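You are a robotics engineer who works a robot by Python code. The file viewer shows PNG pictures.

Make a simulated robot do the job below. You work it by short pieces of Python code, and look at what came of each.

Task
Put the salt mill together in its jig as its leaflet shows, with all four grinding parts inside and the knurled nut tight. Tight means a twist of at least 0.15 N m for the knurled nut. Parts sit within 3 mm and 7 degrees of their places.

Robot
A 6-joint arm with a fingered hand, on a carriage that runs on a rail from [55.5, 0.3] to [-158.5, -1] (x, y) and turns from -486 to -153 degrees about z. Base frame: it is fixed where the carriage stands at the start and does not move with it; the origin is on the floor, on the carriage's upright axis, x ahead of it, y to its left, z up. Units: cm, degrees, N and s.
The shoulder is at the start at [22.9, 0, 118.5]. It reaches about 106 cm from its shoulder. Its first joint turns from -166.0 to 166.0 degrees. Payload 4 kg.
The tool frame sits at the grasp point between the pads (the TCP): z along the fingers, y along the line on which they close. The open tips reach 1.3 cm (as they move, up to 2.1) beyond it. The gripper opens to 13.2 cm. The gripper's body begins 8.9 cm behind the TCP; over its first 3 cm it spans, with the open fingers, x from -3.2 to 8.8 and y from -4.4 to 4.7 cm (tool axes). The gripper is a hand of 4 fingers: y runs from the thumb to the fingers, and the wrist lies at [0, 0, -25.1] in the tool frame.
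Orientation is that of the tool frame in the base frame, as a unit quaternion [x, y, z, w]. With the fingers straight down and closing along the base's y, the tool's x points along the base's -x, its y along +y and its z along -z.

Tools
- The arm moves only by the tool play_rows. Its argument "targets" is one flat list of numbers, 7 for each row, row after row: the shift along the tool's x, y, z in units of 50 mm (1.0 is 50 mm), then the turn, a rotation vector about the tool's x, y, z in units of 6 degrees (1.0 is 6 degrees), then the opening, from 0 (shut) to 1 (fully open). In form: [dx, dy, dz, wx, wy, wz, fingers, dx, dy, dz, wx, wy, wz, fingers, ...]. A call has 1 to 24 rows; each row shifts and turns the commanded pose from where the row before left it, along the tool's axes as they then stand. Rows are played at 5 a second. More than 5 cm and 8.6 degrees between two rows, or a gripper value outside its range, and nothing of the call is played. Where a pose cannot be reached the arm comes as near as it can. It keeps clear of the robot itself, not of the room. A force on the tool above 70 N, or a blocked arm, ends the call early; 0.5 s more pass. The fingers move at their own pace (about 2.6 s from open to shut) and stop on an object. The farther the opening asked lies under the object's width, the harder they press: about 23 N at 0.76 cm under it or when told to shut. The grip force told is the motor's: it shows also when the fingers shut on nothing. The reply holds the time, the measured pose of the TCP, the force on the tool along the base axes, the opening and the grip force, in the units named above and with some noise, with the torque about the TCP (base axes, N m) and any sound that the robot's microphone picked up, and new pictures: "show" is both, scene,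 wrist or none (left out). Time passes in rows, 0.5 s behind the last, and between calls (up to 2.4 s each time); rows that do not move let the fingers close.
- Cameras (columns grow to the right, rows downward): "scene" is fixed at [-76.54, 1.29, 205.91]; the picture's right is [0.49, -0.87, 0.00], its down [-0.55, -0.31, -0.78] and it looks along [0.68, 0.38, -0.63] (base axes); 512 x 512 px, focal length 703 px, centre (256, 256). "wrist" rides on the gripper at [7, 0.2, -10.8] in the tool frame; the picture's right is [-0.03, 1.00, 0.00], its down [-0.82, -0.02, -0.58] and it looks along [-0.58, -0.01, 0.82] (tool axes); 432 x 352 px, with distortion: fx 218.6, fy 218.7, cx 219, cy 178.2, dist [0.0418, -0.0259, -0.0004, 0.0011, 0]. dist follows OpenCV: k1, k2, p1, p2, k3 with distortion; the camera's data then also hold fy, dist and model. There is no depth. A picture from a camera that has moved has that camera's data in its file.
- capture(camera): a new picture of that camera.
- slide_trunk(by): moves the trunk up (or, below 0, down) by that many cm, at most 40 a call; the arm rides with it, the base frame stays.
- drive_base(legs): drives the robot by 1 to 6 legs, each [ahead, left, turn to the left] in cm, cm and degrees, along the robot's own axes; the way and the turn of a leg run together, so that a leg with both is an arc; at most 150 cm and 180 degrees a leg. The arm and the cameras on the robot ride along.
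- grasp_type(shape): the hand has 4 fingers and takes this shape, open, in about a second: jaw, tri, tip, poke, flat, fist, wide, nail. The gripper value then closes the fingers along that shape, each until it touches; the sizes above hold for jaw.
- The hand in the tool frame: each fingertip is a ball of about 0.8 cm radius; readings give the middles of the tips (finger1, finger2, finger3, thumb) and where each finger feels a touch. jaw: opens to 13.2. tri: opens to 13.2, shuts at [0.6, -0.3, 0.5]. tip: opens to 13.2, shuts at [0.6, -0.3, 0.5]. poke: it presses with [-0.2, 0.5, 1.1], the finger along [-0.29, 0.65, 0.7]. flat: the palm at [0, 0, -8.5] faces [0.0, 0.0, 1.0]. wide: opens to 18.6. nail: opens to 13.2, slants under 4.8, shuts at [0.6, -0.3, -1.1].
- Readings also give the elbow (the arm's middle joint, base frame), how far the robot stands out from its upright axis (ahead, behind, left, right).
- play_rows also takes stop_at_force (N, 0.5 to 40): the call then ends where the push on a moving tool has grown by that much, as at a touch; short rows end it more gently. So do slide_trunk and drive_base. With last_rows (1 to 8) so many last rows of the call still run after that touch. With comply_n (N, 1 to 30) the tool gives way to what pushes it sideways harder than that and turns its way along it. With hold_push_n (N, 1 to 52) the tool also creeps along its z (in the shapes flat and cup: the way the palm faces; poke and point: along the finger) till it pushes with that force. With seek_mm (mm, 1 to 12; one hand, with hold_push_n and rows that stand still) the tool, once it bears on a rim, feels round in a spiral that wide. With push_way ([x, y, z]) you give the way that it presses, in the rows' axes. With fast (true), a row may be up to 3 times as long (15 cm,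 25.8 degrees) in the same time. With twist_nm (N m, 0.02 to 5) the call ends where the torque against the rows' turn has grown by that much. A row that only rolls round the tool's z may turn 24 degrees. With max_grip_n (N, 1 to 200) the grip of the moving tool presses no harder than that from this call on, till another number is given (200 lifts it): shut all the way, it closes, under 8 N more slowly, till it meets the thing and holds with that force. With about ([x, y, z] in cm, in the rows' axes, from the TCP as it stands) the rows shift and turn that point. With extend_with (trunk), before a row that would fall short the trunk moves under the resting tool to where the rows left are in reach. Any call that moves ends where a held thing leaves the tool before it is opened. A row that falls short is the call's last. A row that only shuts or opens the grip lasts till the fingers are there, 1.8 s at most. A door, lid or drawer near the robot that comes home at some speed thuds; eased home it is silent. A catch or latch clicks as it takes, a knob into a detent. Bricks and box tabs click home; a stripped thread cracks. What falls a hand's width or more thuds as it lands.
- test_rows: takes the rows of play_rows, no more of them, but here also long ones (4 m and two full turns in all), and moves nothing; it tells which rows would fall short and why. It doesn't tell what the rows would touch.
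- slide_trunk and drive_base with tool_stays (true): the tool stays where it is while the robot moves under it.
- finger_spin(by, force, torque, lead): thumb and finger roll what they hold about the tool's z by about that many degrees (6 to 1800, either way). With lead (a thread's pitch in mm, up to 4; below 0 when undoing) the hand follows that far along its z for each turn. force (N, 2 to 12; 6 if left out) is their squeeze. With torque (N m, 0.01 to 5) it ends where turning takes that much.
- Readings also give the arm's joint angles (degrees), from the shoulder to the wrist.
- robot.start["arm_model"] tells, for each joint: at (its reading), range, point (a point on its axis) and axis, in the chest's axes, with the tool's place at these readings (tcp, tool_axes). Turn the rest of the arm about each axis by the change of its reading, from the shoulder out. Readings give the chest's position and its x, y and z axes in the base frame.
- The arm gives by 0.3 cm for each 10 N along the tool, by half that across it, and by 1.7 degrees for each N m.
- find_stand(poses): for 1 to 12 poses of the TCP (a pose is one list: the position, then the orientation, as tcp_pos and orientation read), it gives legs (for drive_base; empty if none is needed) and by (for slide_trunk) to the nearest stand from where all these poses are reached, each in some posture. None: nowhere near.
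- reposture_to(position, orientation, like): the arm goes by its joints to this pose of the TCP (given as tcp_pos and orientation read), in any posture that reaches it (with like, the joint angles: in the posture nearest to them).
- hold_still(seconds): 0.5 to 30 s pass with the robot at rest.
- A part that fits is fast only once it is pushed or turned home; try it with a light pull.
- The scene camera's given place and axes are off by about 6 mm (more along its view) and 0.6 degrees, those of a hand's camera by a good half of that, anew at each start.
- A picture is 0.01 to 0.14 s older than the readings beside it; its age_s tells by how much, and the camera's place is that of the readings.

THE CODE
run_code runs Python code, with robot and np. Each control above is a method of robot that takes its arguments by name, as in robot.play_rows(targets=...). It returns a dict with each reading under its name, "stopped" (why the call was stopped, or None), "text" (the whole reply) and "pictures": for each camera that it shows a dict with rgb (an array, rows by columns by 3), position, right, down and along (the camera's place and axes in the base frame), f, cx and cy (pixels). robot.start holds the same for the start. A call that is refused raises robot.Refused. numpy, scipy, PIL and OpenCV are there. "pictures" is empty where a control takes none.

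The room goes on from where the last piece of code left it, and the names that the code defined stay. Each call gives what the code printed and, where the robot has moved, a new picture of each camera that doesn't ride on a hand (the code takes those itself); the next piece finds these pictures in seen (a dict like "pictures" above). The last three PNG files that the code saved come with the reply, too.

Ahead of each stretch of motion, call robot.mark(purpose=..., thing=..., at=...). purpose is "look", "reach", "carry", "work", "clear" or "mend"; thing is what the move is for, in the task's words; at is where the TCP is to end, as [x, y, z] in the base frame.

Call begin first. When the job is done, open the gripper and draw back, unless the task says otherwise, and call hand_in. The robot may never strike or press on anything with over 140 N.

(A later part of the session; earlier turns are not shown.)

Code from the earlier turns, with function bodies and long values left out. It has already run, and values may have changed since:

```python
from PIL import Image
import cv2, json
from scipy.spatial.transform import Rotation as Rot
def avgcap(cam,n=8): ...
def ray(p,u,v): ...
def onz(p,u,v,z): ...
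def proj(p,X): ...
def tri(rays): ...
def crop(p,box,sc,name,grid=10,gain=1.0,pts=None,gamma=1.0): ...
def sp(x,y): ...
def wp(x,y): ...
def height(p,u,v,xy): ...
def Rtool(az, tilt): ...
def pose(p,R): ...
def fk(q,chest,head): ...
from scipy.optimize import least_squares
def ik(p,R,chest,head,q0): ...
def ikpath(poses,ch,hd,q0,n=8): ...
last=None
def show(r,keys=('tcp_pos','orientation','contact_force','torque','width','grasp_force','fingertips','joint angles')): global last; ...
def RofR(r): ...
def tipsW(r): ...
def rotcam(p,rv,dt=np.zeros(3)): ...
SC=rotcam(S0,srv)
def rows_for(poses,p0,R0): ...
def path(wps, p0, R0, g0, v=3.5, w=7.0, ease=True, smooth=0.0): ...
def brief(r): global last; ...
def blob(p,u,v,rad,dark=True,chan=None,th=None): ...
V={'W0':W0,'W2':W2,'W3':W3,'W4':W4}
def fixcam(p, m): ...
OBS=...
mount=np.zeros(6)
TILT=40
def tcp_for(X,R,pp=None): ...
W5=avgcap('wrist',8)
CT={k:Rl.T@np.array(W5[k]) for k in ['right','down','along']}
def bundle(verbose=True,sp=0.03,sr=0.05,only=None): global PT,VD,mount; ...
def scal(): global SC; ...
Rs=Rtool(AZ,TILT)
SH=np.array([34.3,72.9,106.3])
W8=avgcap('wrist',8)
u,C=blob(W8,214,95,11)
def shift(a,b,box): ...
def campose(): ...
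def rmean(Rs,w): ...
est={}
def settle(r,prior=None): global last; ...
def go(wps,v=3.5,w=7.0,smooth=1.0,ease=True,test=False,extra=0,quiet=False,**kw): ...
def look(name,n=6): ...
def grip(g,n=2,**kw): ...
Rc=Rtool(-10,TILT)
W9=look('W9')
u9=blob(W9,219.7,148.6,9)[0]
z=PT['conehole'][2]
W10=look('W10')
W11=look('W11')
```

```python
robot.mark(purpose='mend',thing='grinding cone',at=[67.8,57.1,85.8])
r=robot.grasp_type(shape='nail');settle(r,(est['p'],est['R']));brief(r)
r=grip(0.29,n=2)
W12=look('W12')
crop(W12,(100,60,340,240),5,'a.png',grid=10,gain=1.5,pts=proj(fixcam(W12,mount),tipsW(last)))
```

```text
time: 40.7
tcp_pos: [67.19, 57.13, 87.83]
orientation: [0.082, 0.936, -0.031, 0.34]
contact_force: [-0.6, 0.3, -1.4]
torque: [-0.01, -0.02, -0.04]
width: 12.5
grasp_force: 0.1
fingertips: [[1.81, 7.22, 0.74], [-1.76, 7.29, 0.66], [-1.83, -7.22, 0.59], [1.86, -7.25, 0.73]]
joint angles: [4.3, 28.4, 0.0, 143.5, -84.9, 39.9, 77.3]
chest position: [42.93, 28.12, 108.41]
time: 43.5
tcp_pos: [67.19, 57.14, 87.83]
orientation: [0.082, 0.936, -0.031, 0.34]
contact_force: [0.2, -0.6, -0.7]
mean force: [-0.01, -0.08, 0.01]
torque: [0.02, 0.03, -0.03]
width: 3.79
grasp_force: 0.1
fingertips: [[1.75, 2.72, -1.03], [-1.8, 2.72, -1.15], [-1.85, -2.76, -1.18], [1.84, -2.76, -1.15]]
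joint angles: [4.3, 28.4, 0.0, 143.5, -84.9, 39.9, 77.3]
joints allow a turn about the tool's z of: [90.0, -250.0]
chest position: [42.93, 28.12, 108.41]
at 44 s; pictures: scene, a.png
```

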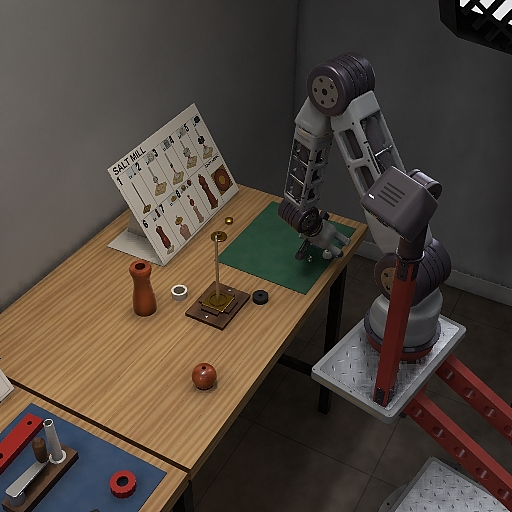

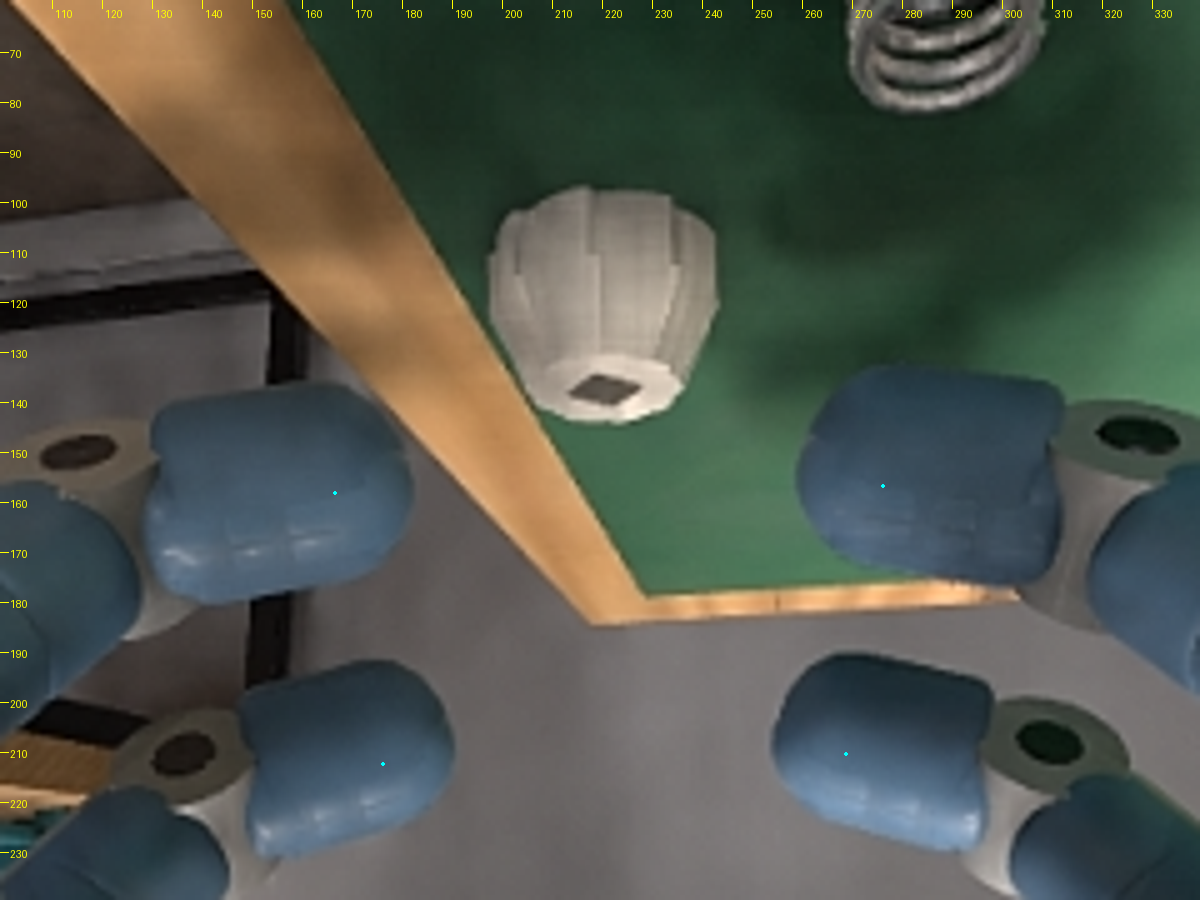

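```python
PP=np.array([1.8,-0.02,-1.12])
V['W12']=W12
OBS['matc']['W12']=(100+645/5-.5,60+597/5-.5);OBS['tabc']['W12']=(100+590/5-.5,60+626/5-.5)
u12,C=blob(W12,220.3,137.5,9)
bundle(sp=0.06,only=['conehole'])
z=PT['conehole'][2];Xn=onz(VD['W12'],*u12,z);print(Xn,VD['W12']['position']-fixcam(W12,mount)['position'])
pts=np.array([onz(VD['W12'],a,b,z) for a,b in C])[:,:2].astype(np.float32);print(cv2.minAreaRect(pts*100))
r=go([(tcp_for(np.r_[Xn[:2],86.2],Rc),Rc,0.29),(tcp_for(np.r_[Xn[:2],85.55],Rc),Rc,0.29)],v=0.8,smooth=.5,quiet=True)
r=go([(tcp_for(np.r_[Xn[:2],84.85],Rc),Rc,0.29)],v=0.15,ease=False,stop_at_force=3)
W13=look('W13')
crop(W13,(130,90,310,220),7,'a.png',grid=10,gain=1.5,pts=proj(fixcam(W13,mount),np.r_[tipsW(last),[Xn]]))
```

```text
mount deg [ 0.126  0.068 -0.428] cm [-0.18  -0.274  0.072] sd [0.263 0.203 0.186] [0.051 0.08  0.162] cost 16.2
conehole [66.662 57.286 86.012] sd [0.142 0.045 0.082] res {'W0': [0.0, 0.1], 'W2': [0.0, -0.1], 'W3': [-0.1, -0.0], 'W4': [0.0, -0.1], 'W5': [-0.0, 0.1], 'W6': [0.0, -0.1]}
[65.976 57.269 86.012] [-0.001 -0.009 -0.009]
((6599.58642578125, 5726.1728515625), (68.21223449707031, 71.7941665649414), 44.84738540649414)
rows 5 | stopped None | est-target [-0.006  0.072  0.009] rot [-0.018  0.068 -0.022] | pinch at [65.97  57.342 85.561]
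time: 46.2
tcp_pos: [68.11, 57.04, 85.63]
orientation: [0.083, 0.936, -0.03, 0.34]
contact_force: [-0.6, 0.7, 1.2]
torque: [0.02, -0.01, 0.0]
width: 3.8
grasp_force: 0.1
fingertips: [[1.75, 2.72, -1.03], [-1.8, 2.72, -1.15], [-1.85, -2.76, -1.18], [1.84, -2.76, -1.15]]
touch: [[2.28, 2.21, -0.3], -, -, -]
joint angles: [6.0, 32.4, 0.0, 143.0, -90.9, 39.6, 83.0]
joints allow a turn about the tool's z of: [90.0, -250.0]
chest position: [42.92, 28.12, 108.41]
stopped in row 4: the force on the tool changed by as much as was asked; the commanded pose now lies on the row's line, as far along as the tool got
rows 5 | stopped stopped in row 4: the force on the tool changed by as much as was asked; the commanded pose now lies on the row's line, as far along as the tool got | est-target [0.002 0.182 0.404] rot [ 0.048  0.123 -0.108] | pinch at [65.978 57.455 85.259]
at 46 s; pictures: scene, a.png
```

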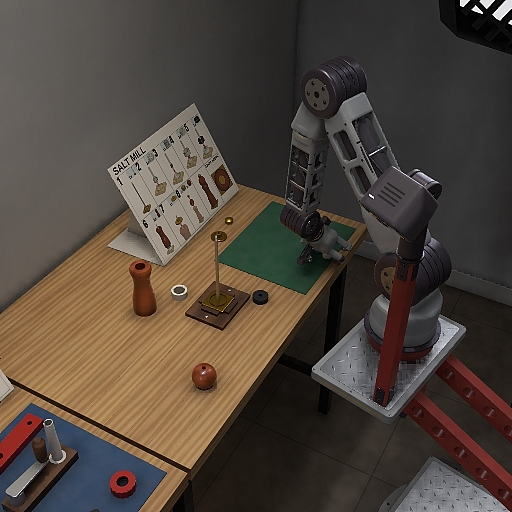

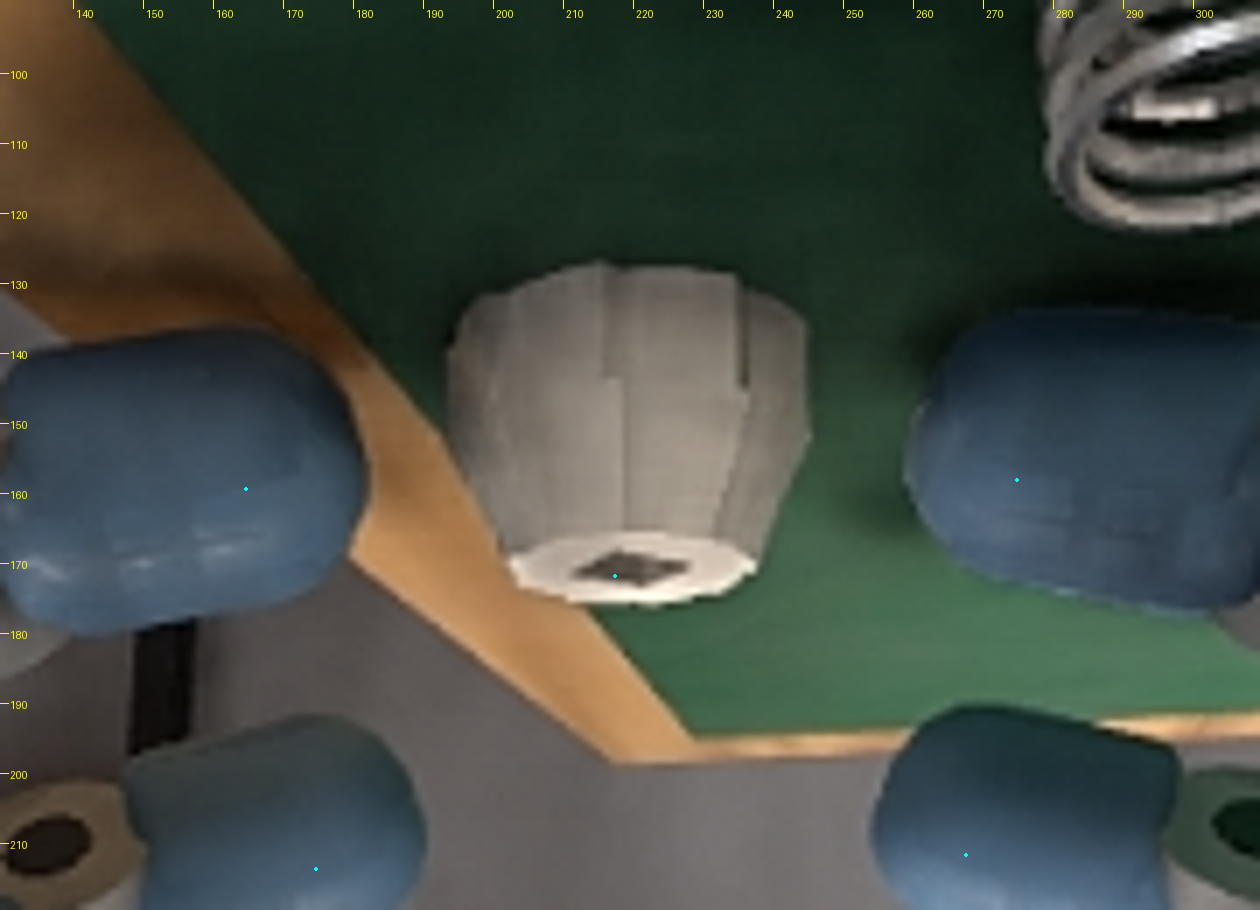

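```python
r=grip(0.0,n=6,max_grip_n=12)
W14=look('W14')
r=go([(est['p']+[0,0,0.6],est['R'],0)],v=0.3,extra=1)
W15=look('W15')
crop(W14,(130,100,310,220),6,'a.png',grid=10,gain=1.5)
crop(W15,(130,100,310,220),6,'b.png',grid=10,gain=1.5)
```

```text
time: 48.5
tcp_pos: [68.11, 57.03, 85.65]
orientation: [0.082, 0.936, -0.031, 0.34]
contact_force: [-0.6, 0.3, 1.5]
mean force: [-0.09, -0.04, 0.8]
torque: [0.02, 0.03, 0.0]
width: 1.06
grasp_force: 11.6
fingertips: [[1.79, 1.81, -1.09], [-1.86, 0.62, -1.16], [-1.75, -0.63, -1.25], [1.78, -1.78, -1.12]]
touch: [[2.02, 1.24, -0.93], -, -, [1.9, -1.41, -0.97]]
joint angles: [6.0, 32.4, 0.0, 143.0, -90.8, 39.6, 82.8]
joints allow a turn about the tool's z of: [90.0, -250.0]
chest position: [42.92, 28.11, 108.41]
time: 49.7
tcp_pos: [67.98, 57.05, 86.1]
orientation: [0.082, 0.936, -0.031, 0.34]
contact_force: [0.1, -0.8, -0.6]
torque: [-0.01, 0.01, 0.0]
width: 0.95
grasp_force: 11.7
fingertips: [[1.84, 1.7, -0.94], [-1.82, 0.57, -1.14], [-1.82, -0.65, -1.09], [1.92, -1.8, -1.08]]
touch: [[2.01, 1.3, -0.8], -, -, [2.05, -1.29, -0.85]]
joint angles: [6.0, 31.5, 0.0, 143.2, -89.8, 39.6, 81.6]
joints allow a turn about the tool's z of: [90.0, -250.0]
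chest position: [42.93, 28.12, 108.41]
rows 5 | stopped None | est-target [-0.021 -0.03  -0.041] rot [-0.013  0.009  0.016] | pinch at [65.955 57.42  85.827]
at 50 s; pictures: scene, a.png, b.png
```

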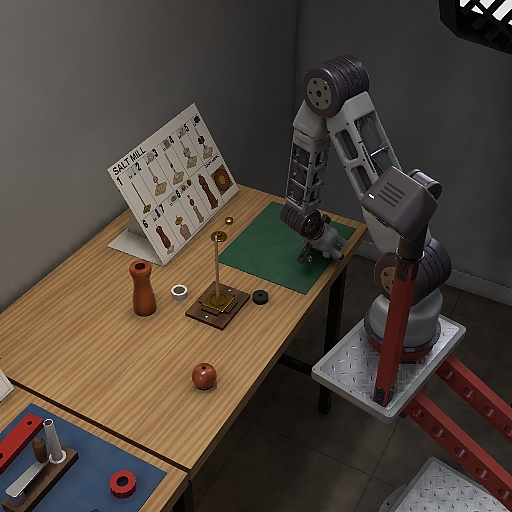

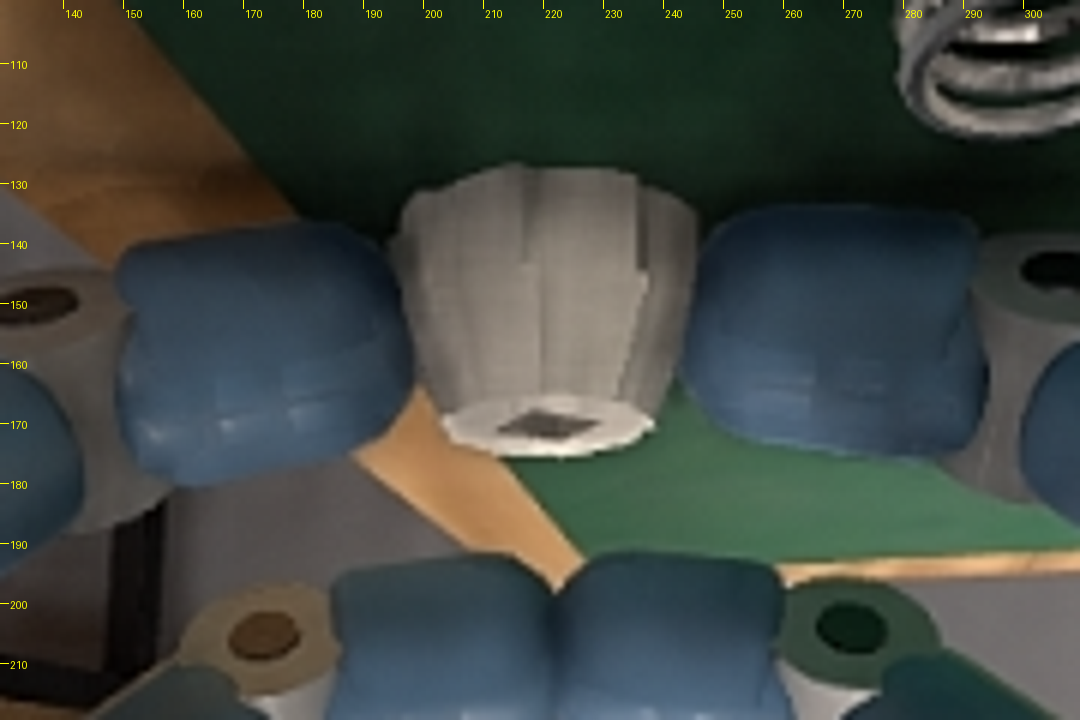

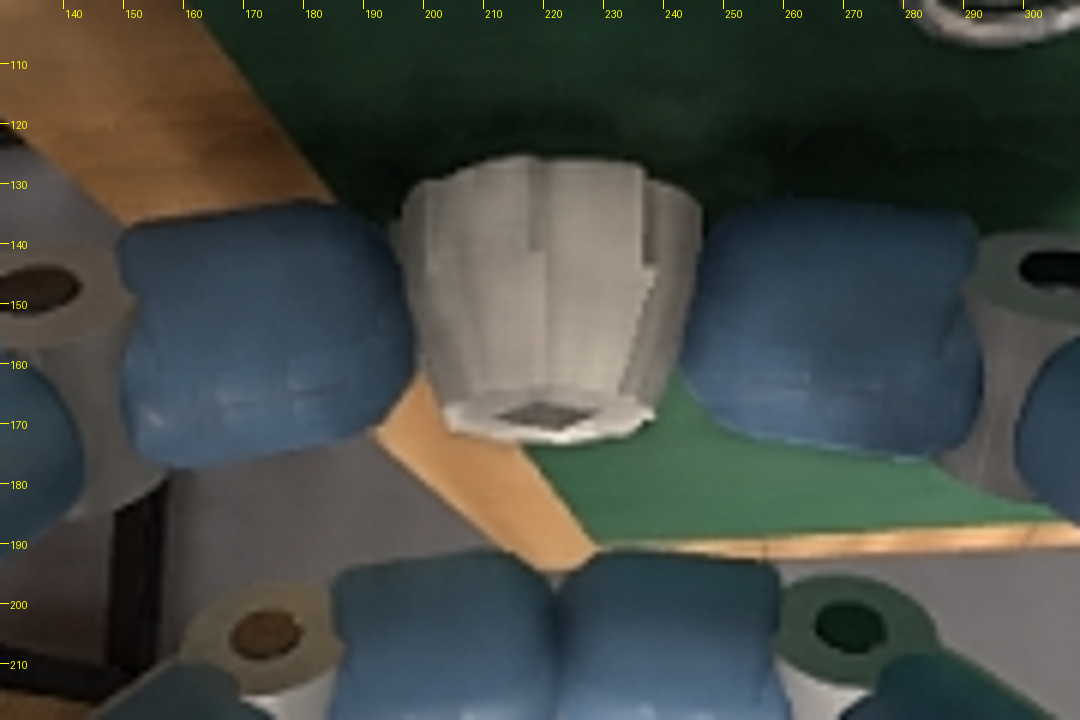

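```python
r=robot.hold_still(seconds=2);settle(r,(est['p'],est['R']));brief(r)
W16=look('W16')
for W in (W14,W15,W16):
    u_,C=blob(W,220.5,170.3 if W is W14 else 168.5,10);print(u_,np.ptp(C,axis=0))
print(shift(W15,W16,(205,120,238,160)))
crop(W16,(130,100,310,220),6,'b.png',grid=10,gain=1.5)
```

```text
time: 51.7
tcp_pos: [67.98, 57.05, 86.09]
orientation: [0.082, 0.936, -0.031, 0.34]
contact_force: [-0.2, 0.3, -0.5]
mean force: [-0.08, 0.16, -0.47]
torque: [0.01, -0.01, -0.02]
width: 0.95
grasp_force: 11.5
fingertips: [[1.84, 1.7, -0.94], [-1.82, 0.57, -1.14], [-1.82, -0.65, -1.09], [1.92, -1.8, -1.08]]
touch: [[2.06, 1.3, -0.72], -, -, [2.01, -1.31, -0.93]]
joint angles: [6.0, 31.5, 0.0, 143.2, -89.8, 39.6, 81.6]
chest position: [42.93, 28.12, 108.41]
[220.471 170.495] [16.75  5.  ]
[220.221 168.584] [17.5  6.5]
[220.232 168.698] [17.75  5.25]
[-0.277 -0.019]
at 52 s; pictures: scene, b.png
```

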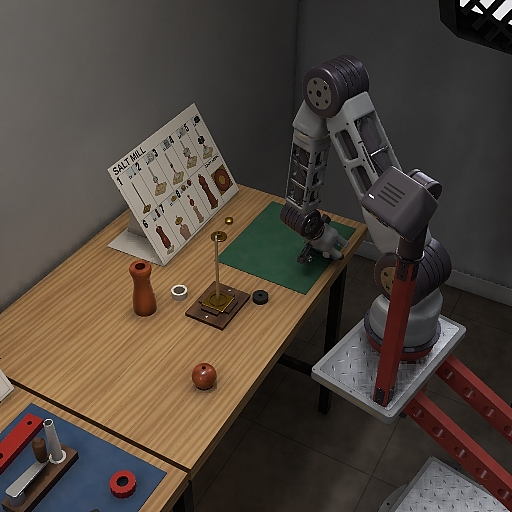

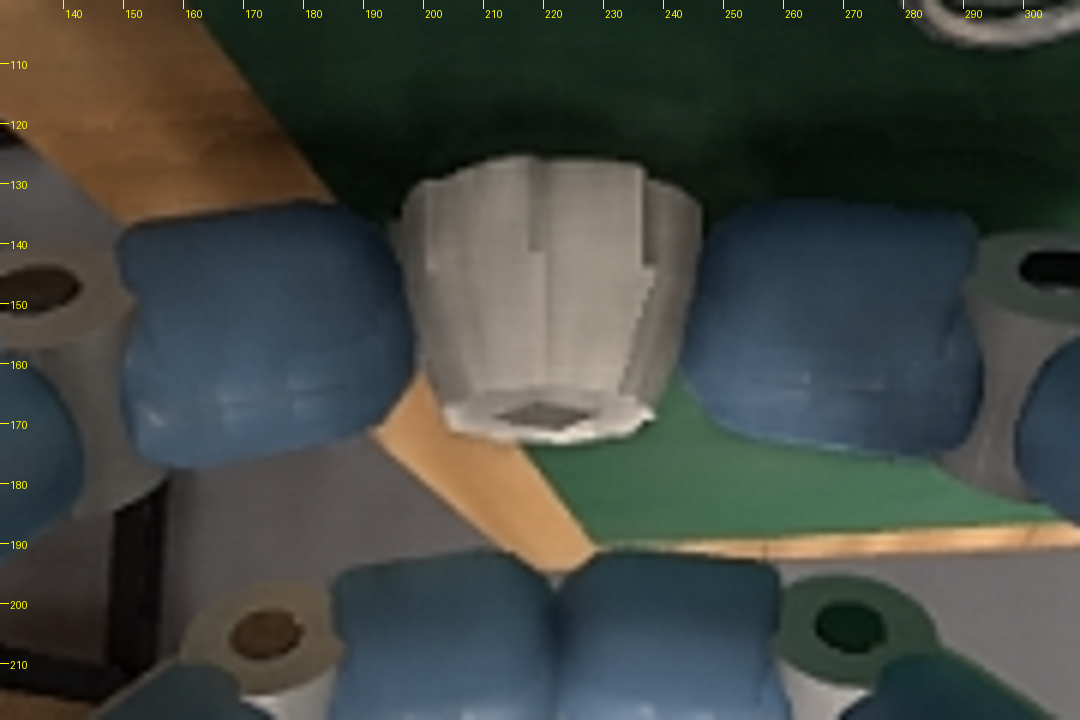

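```python
AZ=37.7;Rs=Rtool(AZ,TILT)
robot.mark(purpose='carry',thing='grinding cone',at=list(tcp_for([34.3,72.9,87.2],Rs)))
p0=est['p']
r=go([(p0+[0,0.3,3],Rc,0),(tcp_for([58,64,102],Rtool(3,TILT)),Rtool(3,TILT),0),(tcp_for([46,68.5,111.5],Rtool(24,TILT)),Rtool(24,TILT),0),(tcp_for([36.3,70.2,111],Rs),Rs,0)],v=2.8,w=6,extra=1)
W17=look('W17')
crop(W17,(0,0,432,352),3,'a.png',grid=20,pts=proj(fixcam(W17,mount),[SH]),gain=1.2)
```

```text
time: 56.2
tcp_pos: [37.89, 71.44, 111.31]
orientation: [-0.306, 0.888, 0.112, 0.324]
contact_force: [-0.6, -0.4, -1.1]
torque: [0.01, 0.06, 0.02]
width: 0.87
grasp_force: 12.3
fingertips: [[1.91, 1.71, -1.07], [-1.82, 0.57, -1.14], [-1.82, -0.65, -1.09], [1.77, -1.71, -0.97]]
touch: [[2.02, 1.31, -0.43], -, -, [2.04, -1.31, -0.42]]
joint angles: [-38.5, 2.3, 0.0, 126.0, -50.0, 55.9, 20.9]
joints allow a turn about the tool's z of: [150.0, -190.0]
chest position: [42.93, 28.12, 108.41]
rows 20 | stopped None | est-target [-0.03  -0.025 -0.013] rot [ 0.028 -0.011  0.145] | pinch at [ 36.274  70.171 110.986]
at 56 s; pictures: scene, a.png
```

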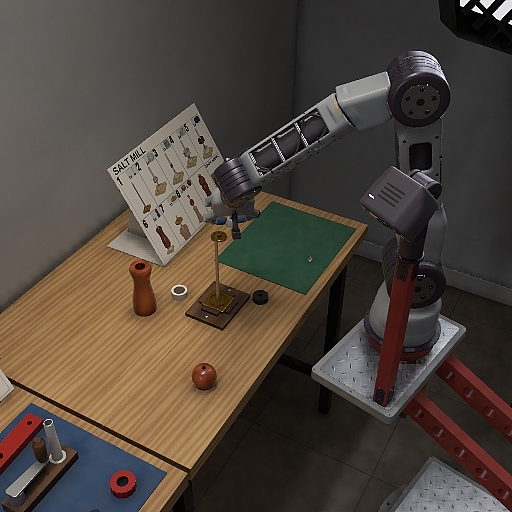

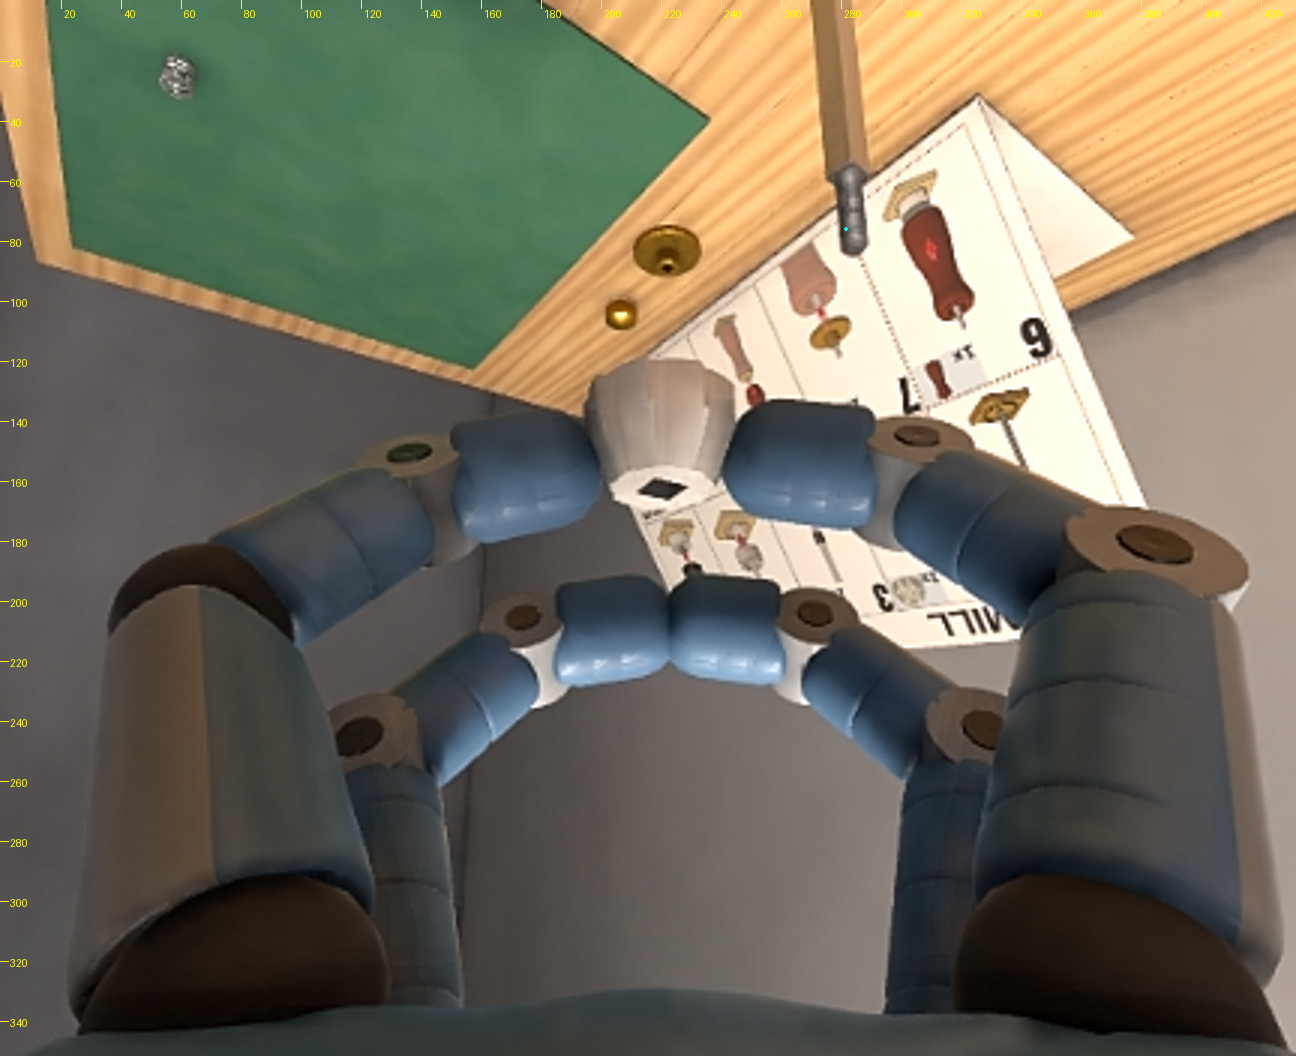

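```python
W17=look('W17',12)
crop(W17,(185,110,255,180),14,'a.png',grid=5)
crop(W17,(255,20,315,95),14,'b.png',grid=5)
crop(W14,(185,115,255,185),14,'c.png',grid=5,gain=1.5)
```

```text
at 56 s; pictures: a.png, b.png, c.png
```

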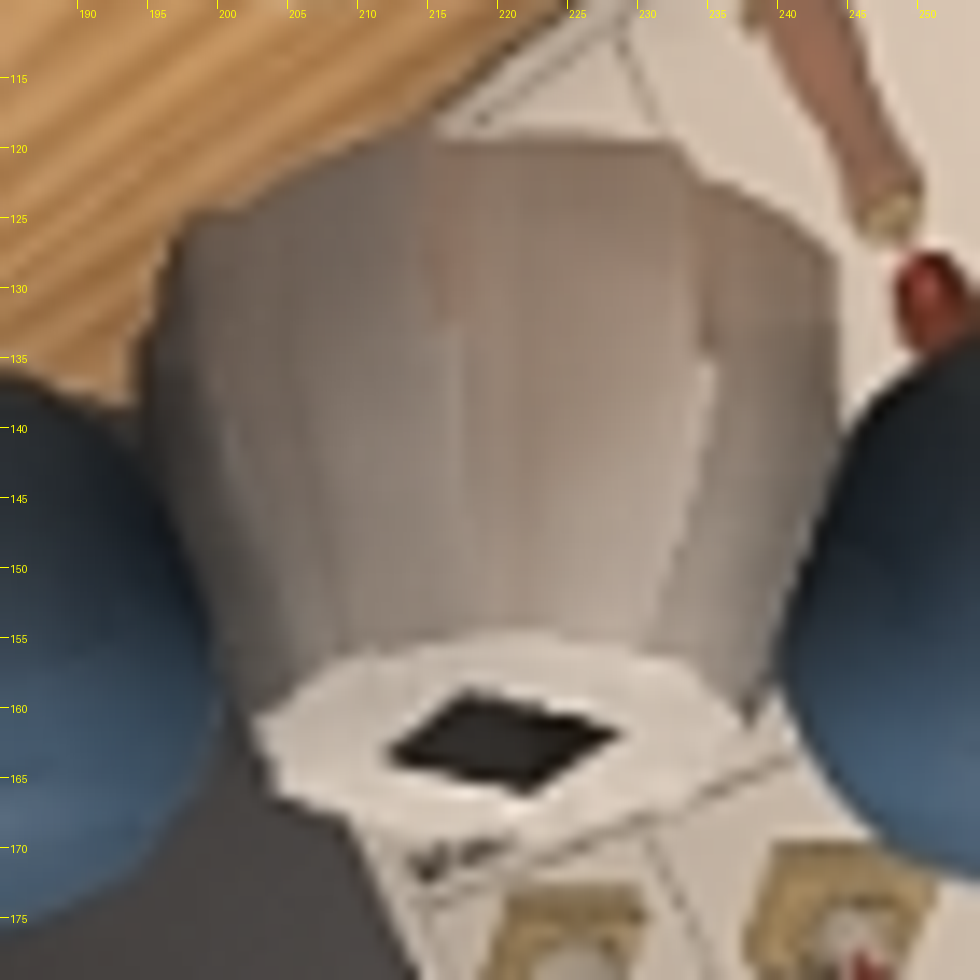

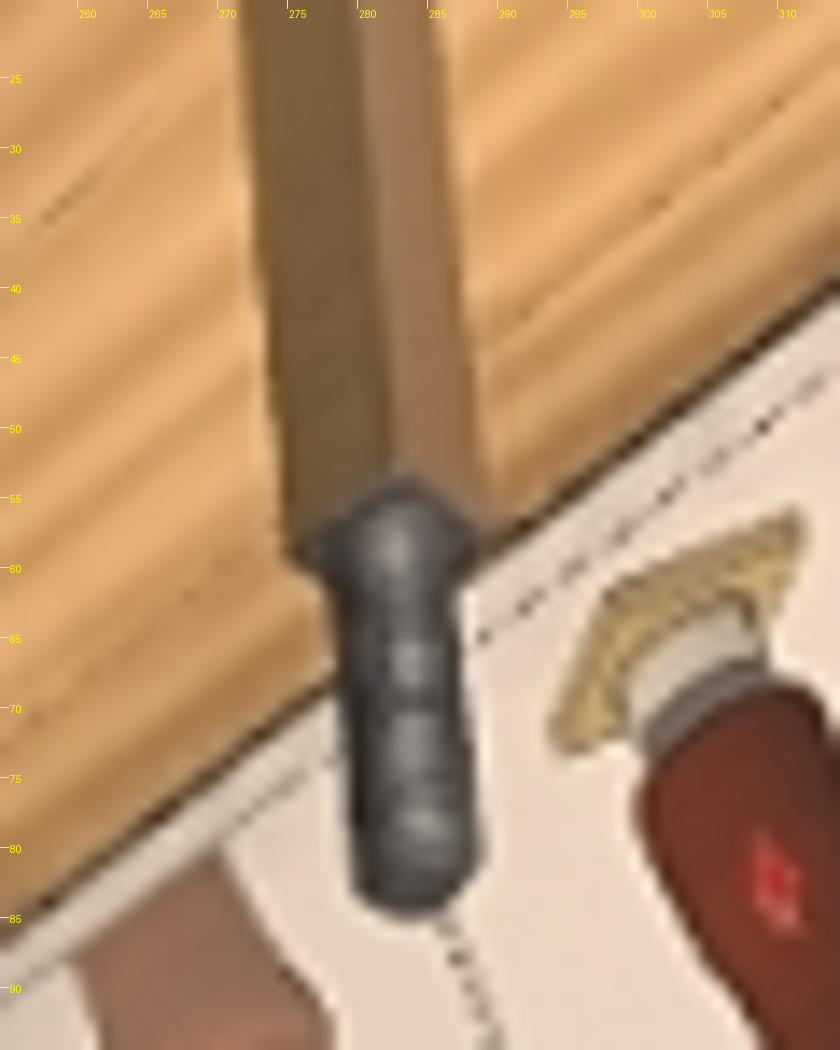

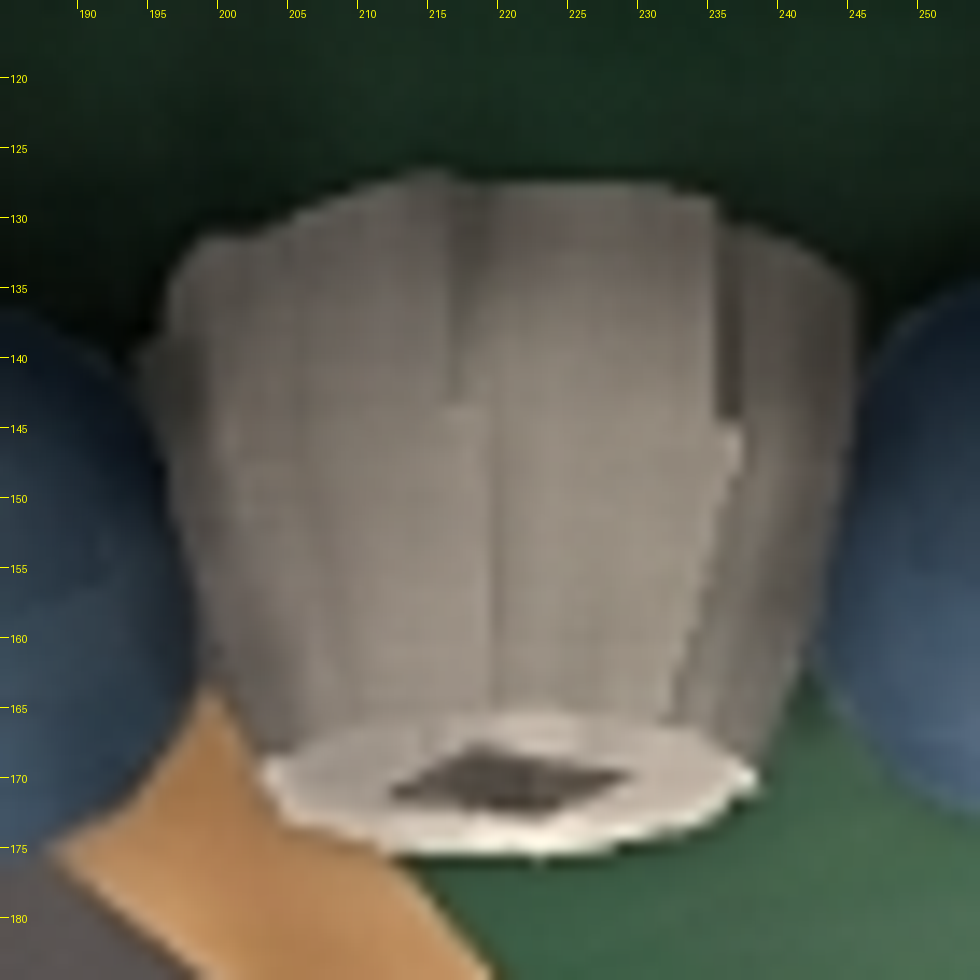

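```python
def cp(box,sc,pts): return np.array(pts,float)/sc-.5+np.array(box[:2])
a14=cp((185,115),14,[(385,793),(478,743),(636,776),(540,816),(762,778),(258,767),(435,168),(455,403),(716,205),(728,425),(205,235)])
a17=cp((185,110),14,[(385,755),(470,688),(625,734),(527,796),(750,722),(250,720),(415,125),(440,320),(680,152),(708,352),(188,213)])
ct=fixcam(CT,mount);up_t=Rtool(0,TILT).T@np.array([0,0,1.]);fw_t=Rtool(0,TILT).T@np.array([1,0,0.])
# cone top centre in tool frame in W14: on the ray of the hole at the known horizontal distance
c14=fixcam(W14,mount);X14=height(c14,220.47,170.5,Xn);print('cone top by W14',X14)
top_t=W14['R'].T@(X14-W14['tcp']);print('in tool',top_t)
Bc=np.stack([fw_t,[0,1,0],up_t],1)   # upright cone axes in the tool frame
M3=[]
for i,(uu,vv) in enumerate(a14):
    o,d=ray(ct,uu,vv);o=Bc.T@(o-top_t);d=Bc.T@d
    if i<6: t=-o[2]/d[2]
    else:
        A=d[:2]@d[:2];B=o[:2]@d[:2];Cq=o[:2]@o[:2]-1.31**2;t=(-B-np.sqrt(B*B-A*Cq))/A
    M3.append(o+t*d)
M3=np.array(M3);print(M3)
def fitcone(a,idx=None):
    idx=list(range(len(a))) if idx is None else idx
    def f(x): return (proj(ct,top_t+(M3[idx]@Rot.from_rotvec(x[:3]).as_matrix().T+x[3:])@Bc.T)-a).ravel()
    s=least_squares(f,np.zeros(6));Rr=Rot.from_rotvec(s.x[:3]).as_matrix()
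    sd=np.sqrt(np.diag(np.linalg.inv(s.jac.T@s.jac)))*.3
    print('rot (fwd,left,up) deg',np.degrees(s.x[:3]),'shift',s.x[3:],'sd',np.degrees(sd[:3]),sd[3:],'rms',np.sqrt(np.mean(s.fun**2)))
    bot=top_t+Bc@(Rr@[0,0,-1.76]+s.x[3:]);print('bottom centre in tool',bot,'rel. to PP (fwd,left,up)',Bc.T@(bot-PP))
    return bot,Bc@Rr
bot,Rcone=fitcone(a17)
C17=fixcam(W17,mount)
sh17=cp((255,20),14,[(285,557),(400,468),(492,545)]);tip17=cp((255,20),14,[(418,868)])[0]
print(tri([ray(C17,*tip17),ray(SC,215.6,234.8)]))
for z in (104.5,105,105.5):
    q=np.array([onz(C17,*p_,z) for p_ in sh17]);print(z,(q[0]+q[2])/2,np.linalg.norm(q[0]-q[1]),np.linalg.norm(q[2]-q[1]),np.degrees(np.arctan2(*(q[2]-q[0])[1::-1]))-45)
```

```text
cone top by W14 [66.003 57.418 85.955]
in tool [ 1.334 -0.048 -1.627]
[[ 0.09  -0.419  0.   ]
 [-0.477 -0.081  0.   ]
 [-0.074  0.46   0.   ]
 [ 0.406  0.128  0.   ]
 [-0.03   0.899  0.   ]
 [-0.239 -0.838  0.   ]
 [-1.296 -0.19  -1.678]
 [-1.303 -0.131 -0.86 ]
 [-1.092  0.723 -1.637]
 [-1.08   0.742 -0.868]
 [-0.874 -0.976 -1.67 ]]
rot (fwd,left,up) deg [-2.469 -8.152 -0.937] shift [ 0.002 -0.025 -0.407] sd [0.509 0.826 0.772] [0.04  0.006 0.018] rms 0.2891101343226792
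bottom centre in tool [ 2.522 -0.151  0.179] rel. to PP (fwd,left,up) [ 0.282 -0.131 -1.46 ]
(array([ 34.114,  72.869, 106.628]), [np.float64(0.12516038819028827), np.float64(0.12516038819029374)])
104.5 [ 34.661  73.651 104.5  ] 0.5848168006733262 0.656285751622036 85.014578871109
105 [ 34.346  73.179 105.   ] 0.5563393991903424 0.6243282004453453 85.01457887110925
105.5 [ 34.03   72.706 105.5  ] 0.5278619977073585 0.592370649268669 85.01457887110894
at 56 s; pictures: none, as the robot has not moved
```

```python
def Rz(a): return Rot.from_euler('z',a,degrees=True).as_matrix()
Rin=Rz(36)@Rcone.T     # makes the cone's axes (fwd,left,up) upright at heading 36
print(Rin[:,2])
SH=np.array([34.17,72.9,106.65])
r=go([(tcp_for(SH+[0.3,-0.4,1.7],Rin,bot),Rin,0),(tcp_for(SH+[0,0,1.05],Rin,bot),Rin,0)],v=1.0,w=3,extra=1)
W18=look('W18',12)
crop(W18,(180,60,270,185),9,'a.png',grid=5,pts=proj(fixcam(W18,mount),[SH]))
crop(W18,(0,0,432,352),3,'b.png',grid=20)
```

```text
[ 0.401  0.346 -0.848]
time: 58.1
tcp_pos: [35.73, 74.18, 109.12]
orientation: [-0.299, 0.913, 0.108, 0.257]
contact_force: [0.3, 0.1, -0.5]
torque: [0.02, -0.01, -0.03]
width: 0.87
grasp_force: 12.3
fingertips: [[1.79, 1.76, -1.01], [-1.82, 0.57, -1.14], [-1.82, -0.65, -1.09], [1.77, -1.71, -0.97]]
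touch: [[1.92, 1.31, -0.36], -, -, [2.06, -1.36, -0.45]]
joint angles: [-35.4, 6.4, 0.0, 121.1, -41.5, 51.0, 15.3]
joints allow a turn about the tool's z of: [150.0, -180.0]
chest position: [42.93, 28.12, 108.41]
rows 7 | stopped None | est-target [-0.008 -0.034 -0.038] rot [ 0.077 -0.157  0.055] | pinch at [ 34.066  72.874 109.145]
at 58 s; pictures: scene, a.png, b.png
```

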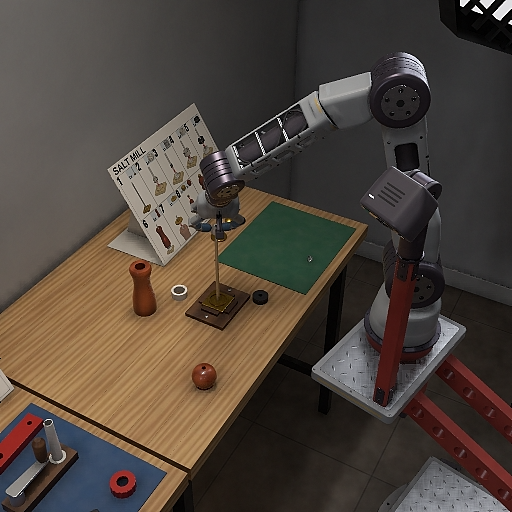

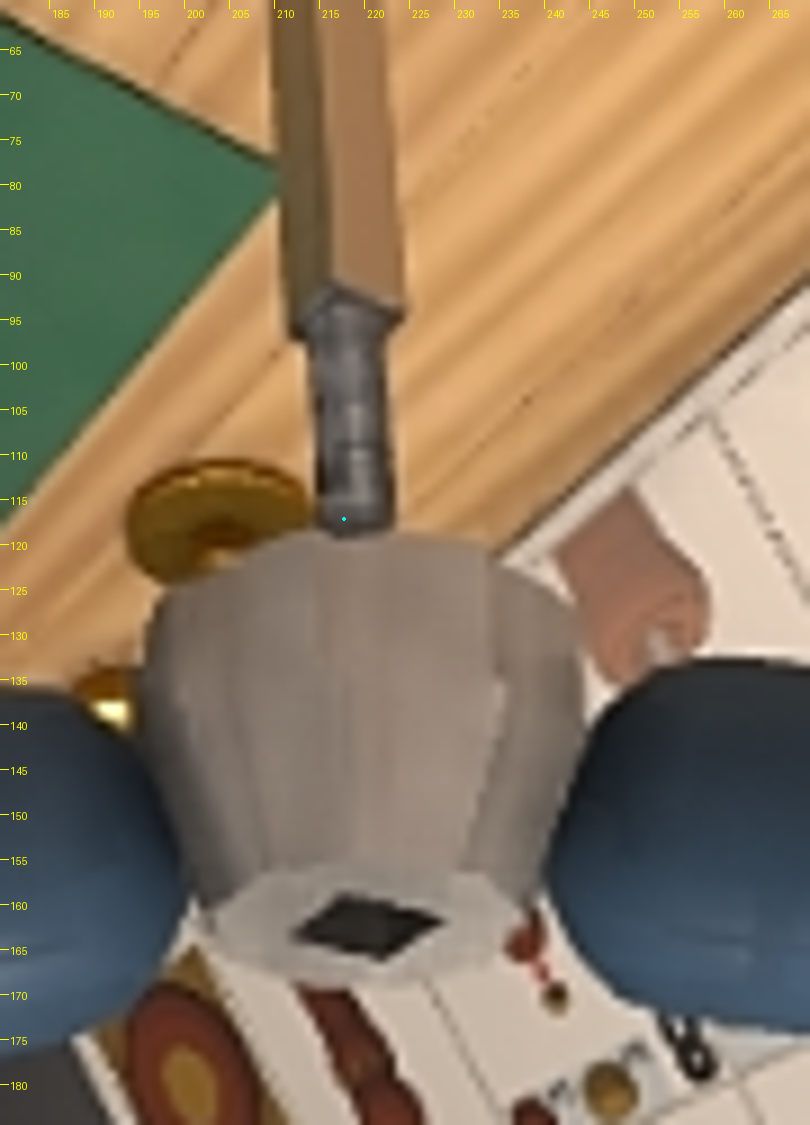

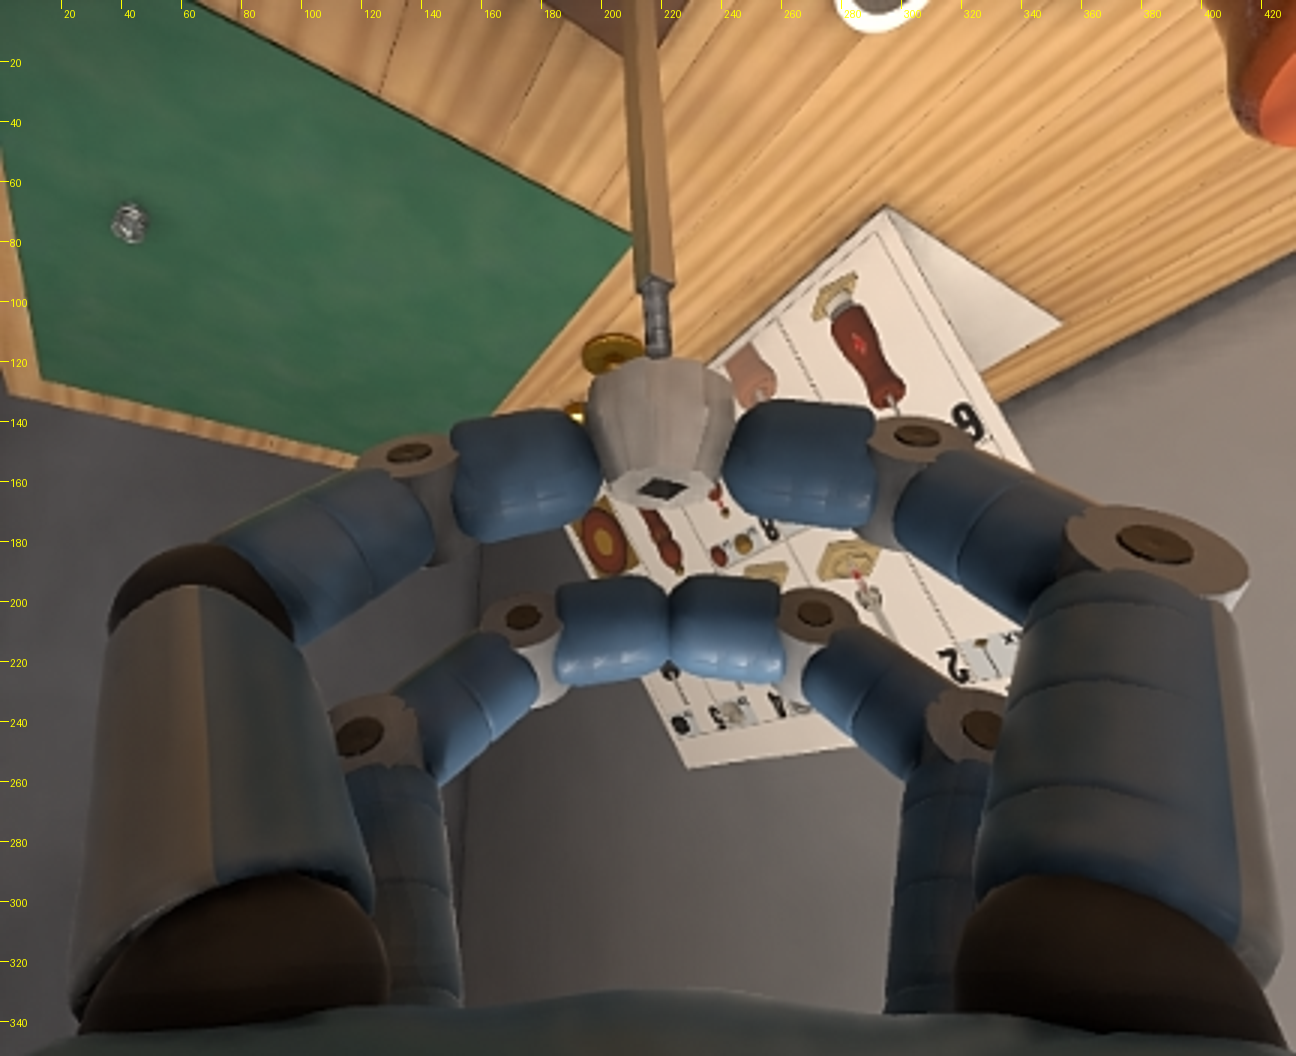

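```python
from scipy.ndimage import map_coordinates,gaussian_filter
def rays(p,uv):
    K=np.array([[p['f'],0,p['cx']],[0,p['fy'],p['cy']],[0,0,1]])
    xy=cv2.undistortPoints(np.array(uv,float).reshape(-1,1,2),K,np.array(p['dist'],float))[:,0]
    return np.c_[xy,np.ones(len(xy))]
def Bof(p): return np.stack([p['right'],p['down'],p['along']],1)
def hp(p):
    g=np.log(p['rgb'][...,:2].mean(2)+10);h=gaussian_filter(g,0.9)-gaussian_filter(g,3.5)
    return h
ZT=84.06
V['W17']=W17;V['W18']=W18
OBS['matc']['W17']=(72/3-.5,247/3-.5);OBS['tabc']['W17']=(37/3-.5,262/3-.5)
OBS['matc']['W18']=(41/3-.5,379/3-.5)
o=Image.new('RGB',(1440,960))
for i,(W,uv) in enumerate([(W17,(20,84)),(W17,(236,40)),(W17,(326,32)),(W18,(14,126)),(W18,(207,78)),(W18,(295,68))]):
    x0=max(0,uv[0]-15);o.paste(crop(W,(x0,uv[1]-15,x0+30,uv[1]+15),16,None,grid=5),((i%3)*480,(i//3)*480))
o.save('a.png')
A=fixcam(W17,mount);B=fixcam(W18,mount)
uu,vv=np.meshgrid(np.arange(4,428),np.arange(4,260));uv=np.c_[uu.ravel(),vv.ravel()];dB=rays(B,uv)
def hit(cam,d,pl):  # plane n.x=c
    D=d@Bof(cam).T;t=(pl[3]-pl[:3]@cam['position'])/(D@pl[:3]);return cam['position']+D*t[:,None],t
X,t=hit(B,dB,np.array([0,0,1,ZT]));ua=proj(A,X)
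def clear(u,cam):
    ok=(u[:,0]>4)&(u[:,0]<427)&(u[:,1]>4)&(u[:,1]<np.where(np.abs(u[:,0]-220)<35,112,126))
    a,b=proj(cam,[[34.2,72.9,107],[34.2,72.9,88]]);s=np.clip((u-a)@(b-a)/((b-a)@(b-a)),0,1)
    return ok&(np.linalg.norm(u-a-s[:,None]*(b-a),axis=1)>15)
mT=(t>0)&clear(uv,B)&clear(ua,A)&(X[:,1]>54)&(X[:,0]<84.5)&(((X[:,1]<92.5)&(X[:,0]>43))|((X[:,0]<37)&(X[:,1]>90)&(X[:,1]<112)&(X[:,0]>33))|((X[:,0]>37)&(X[:,1]>83)&(X[:,1]<92.5)))
for c,rad in [((63,60),4),((59,88),5),((67,89.5),4)]: mT&=np.linalg.norm(X[:,:2]-c,axis=1)>rad
onmat=(X[:,0]>49)&(X[:,0]<81.8)&(X[:,1]>55)&(X[:,1]<84)
print(mT.sum(),onz(A,236,39.5,84.25),onz(B,210,78,84.25),onz(A,325.7,31,84.1),onz(B,295,68,84.1))
im=W18['rgb'].copy();im[uv[mT,1],uv[mT,0],2]=255;Image.fromarray(im.astype(np.uint8)).resize((864,704)).save('b.png')
```

```text
15532 [49.303 83.523 84.25 ] [49.003 83.178 84.25 ] [40.108 93.864 84.1  ] [39.851 93.908 84.1  ]
at 58 s; pictures: a.png, b.png
```

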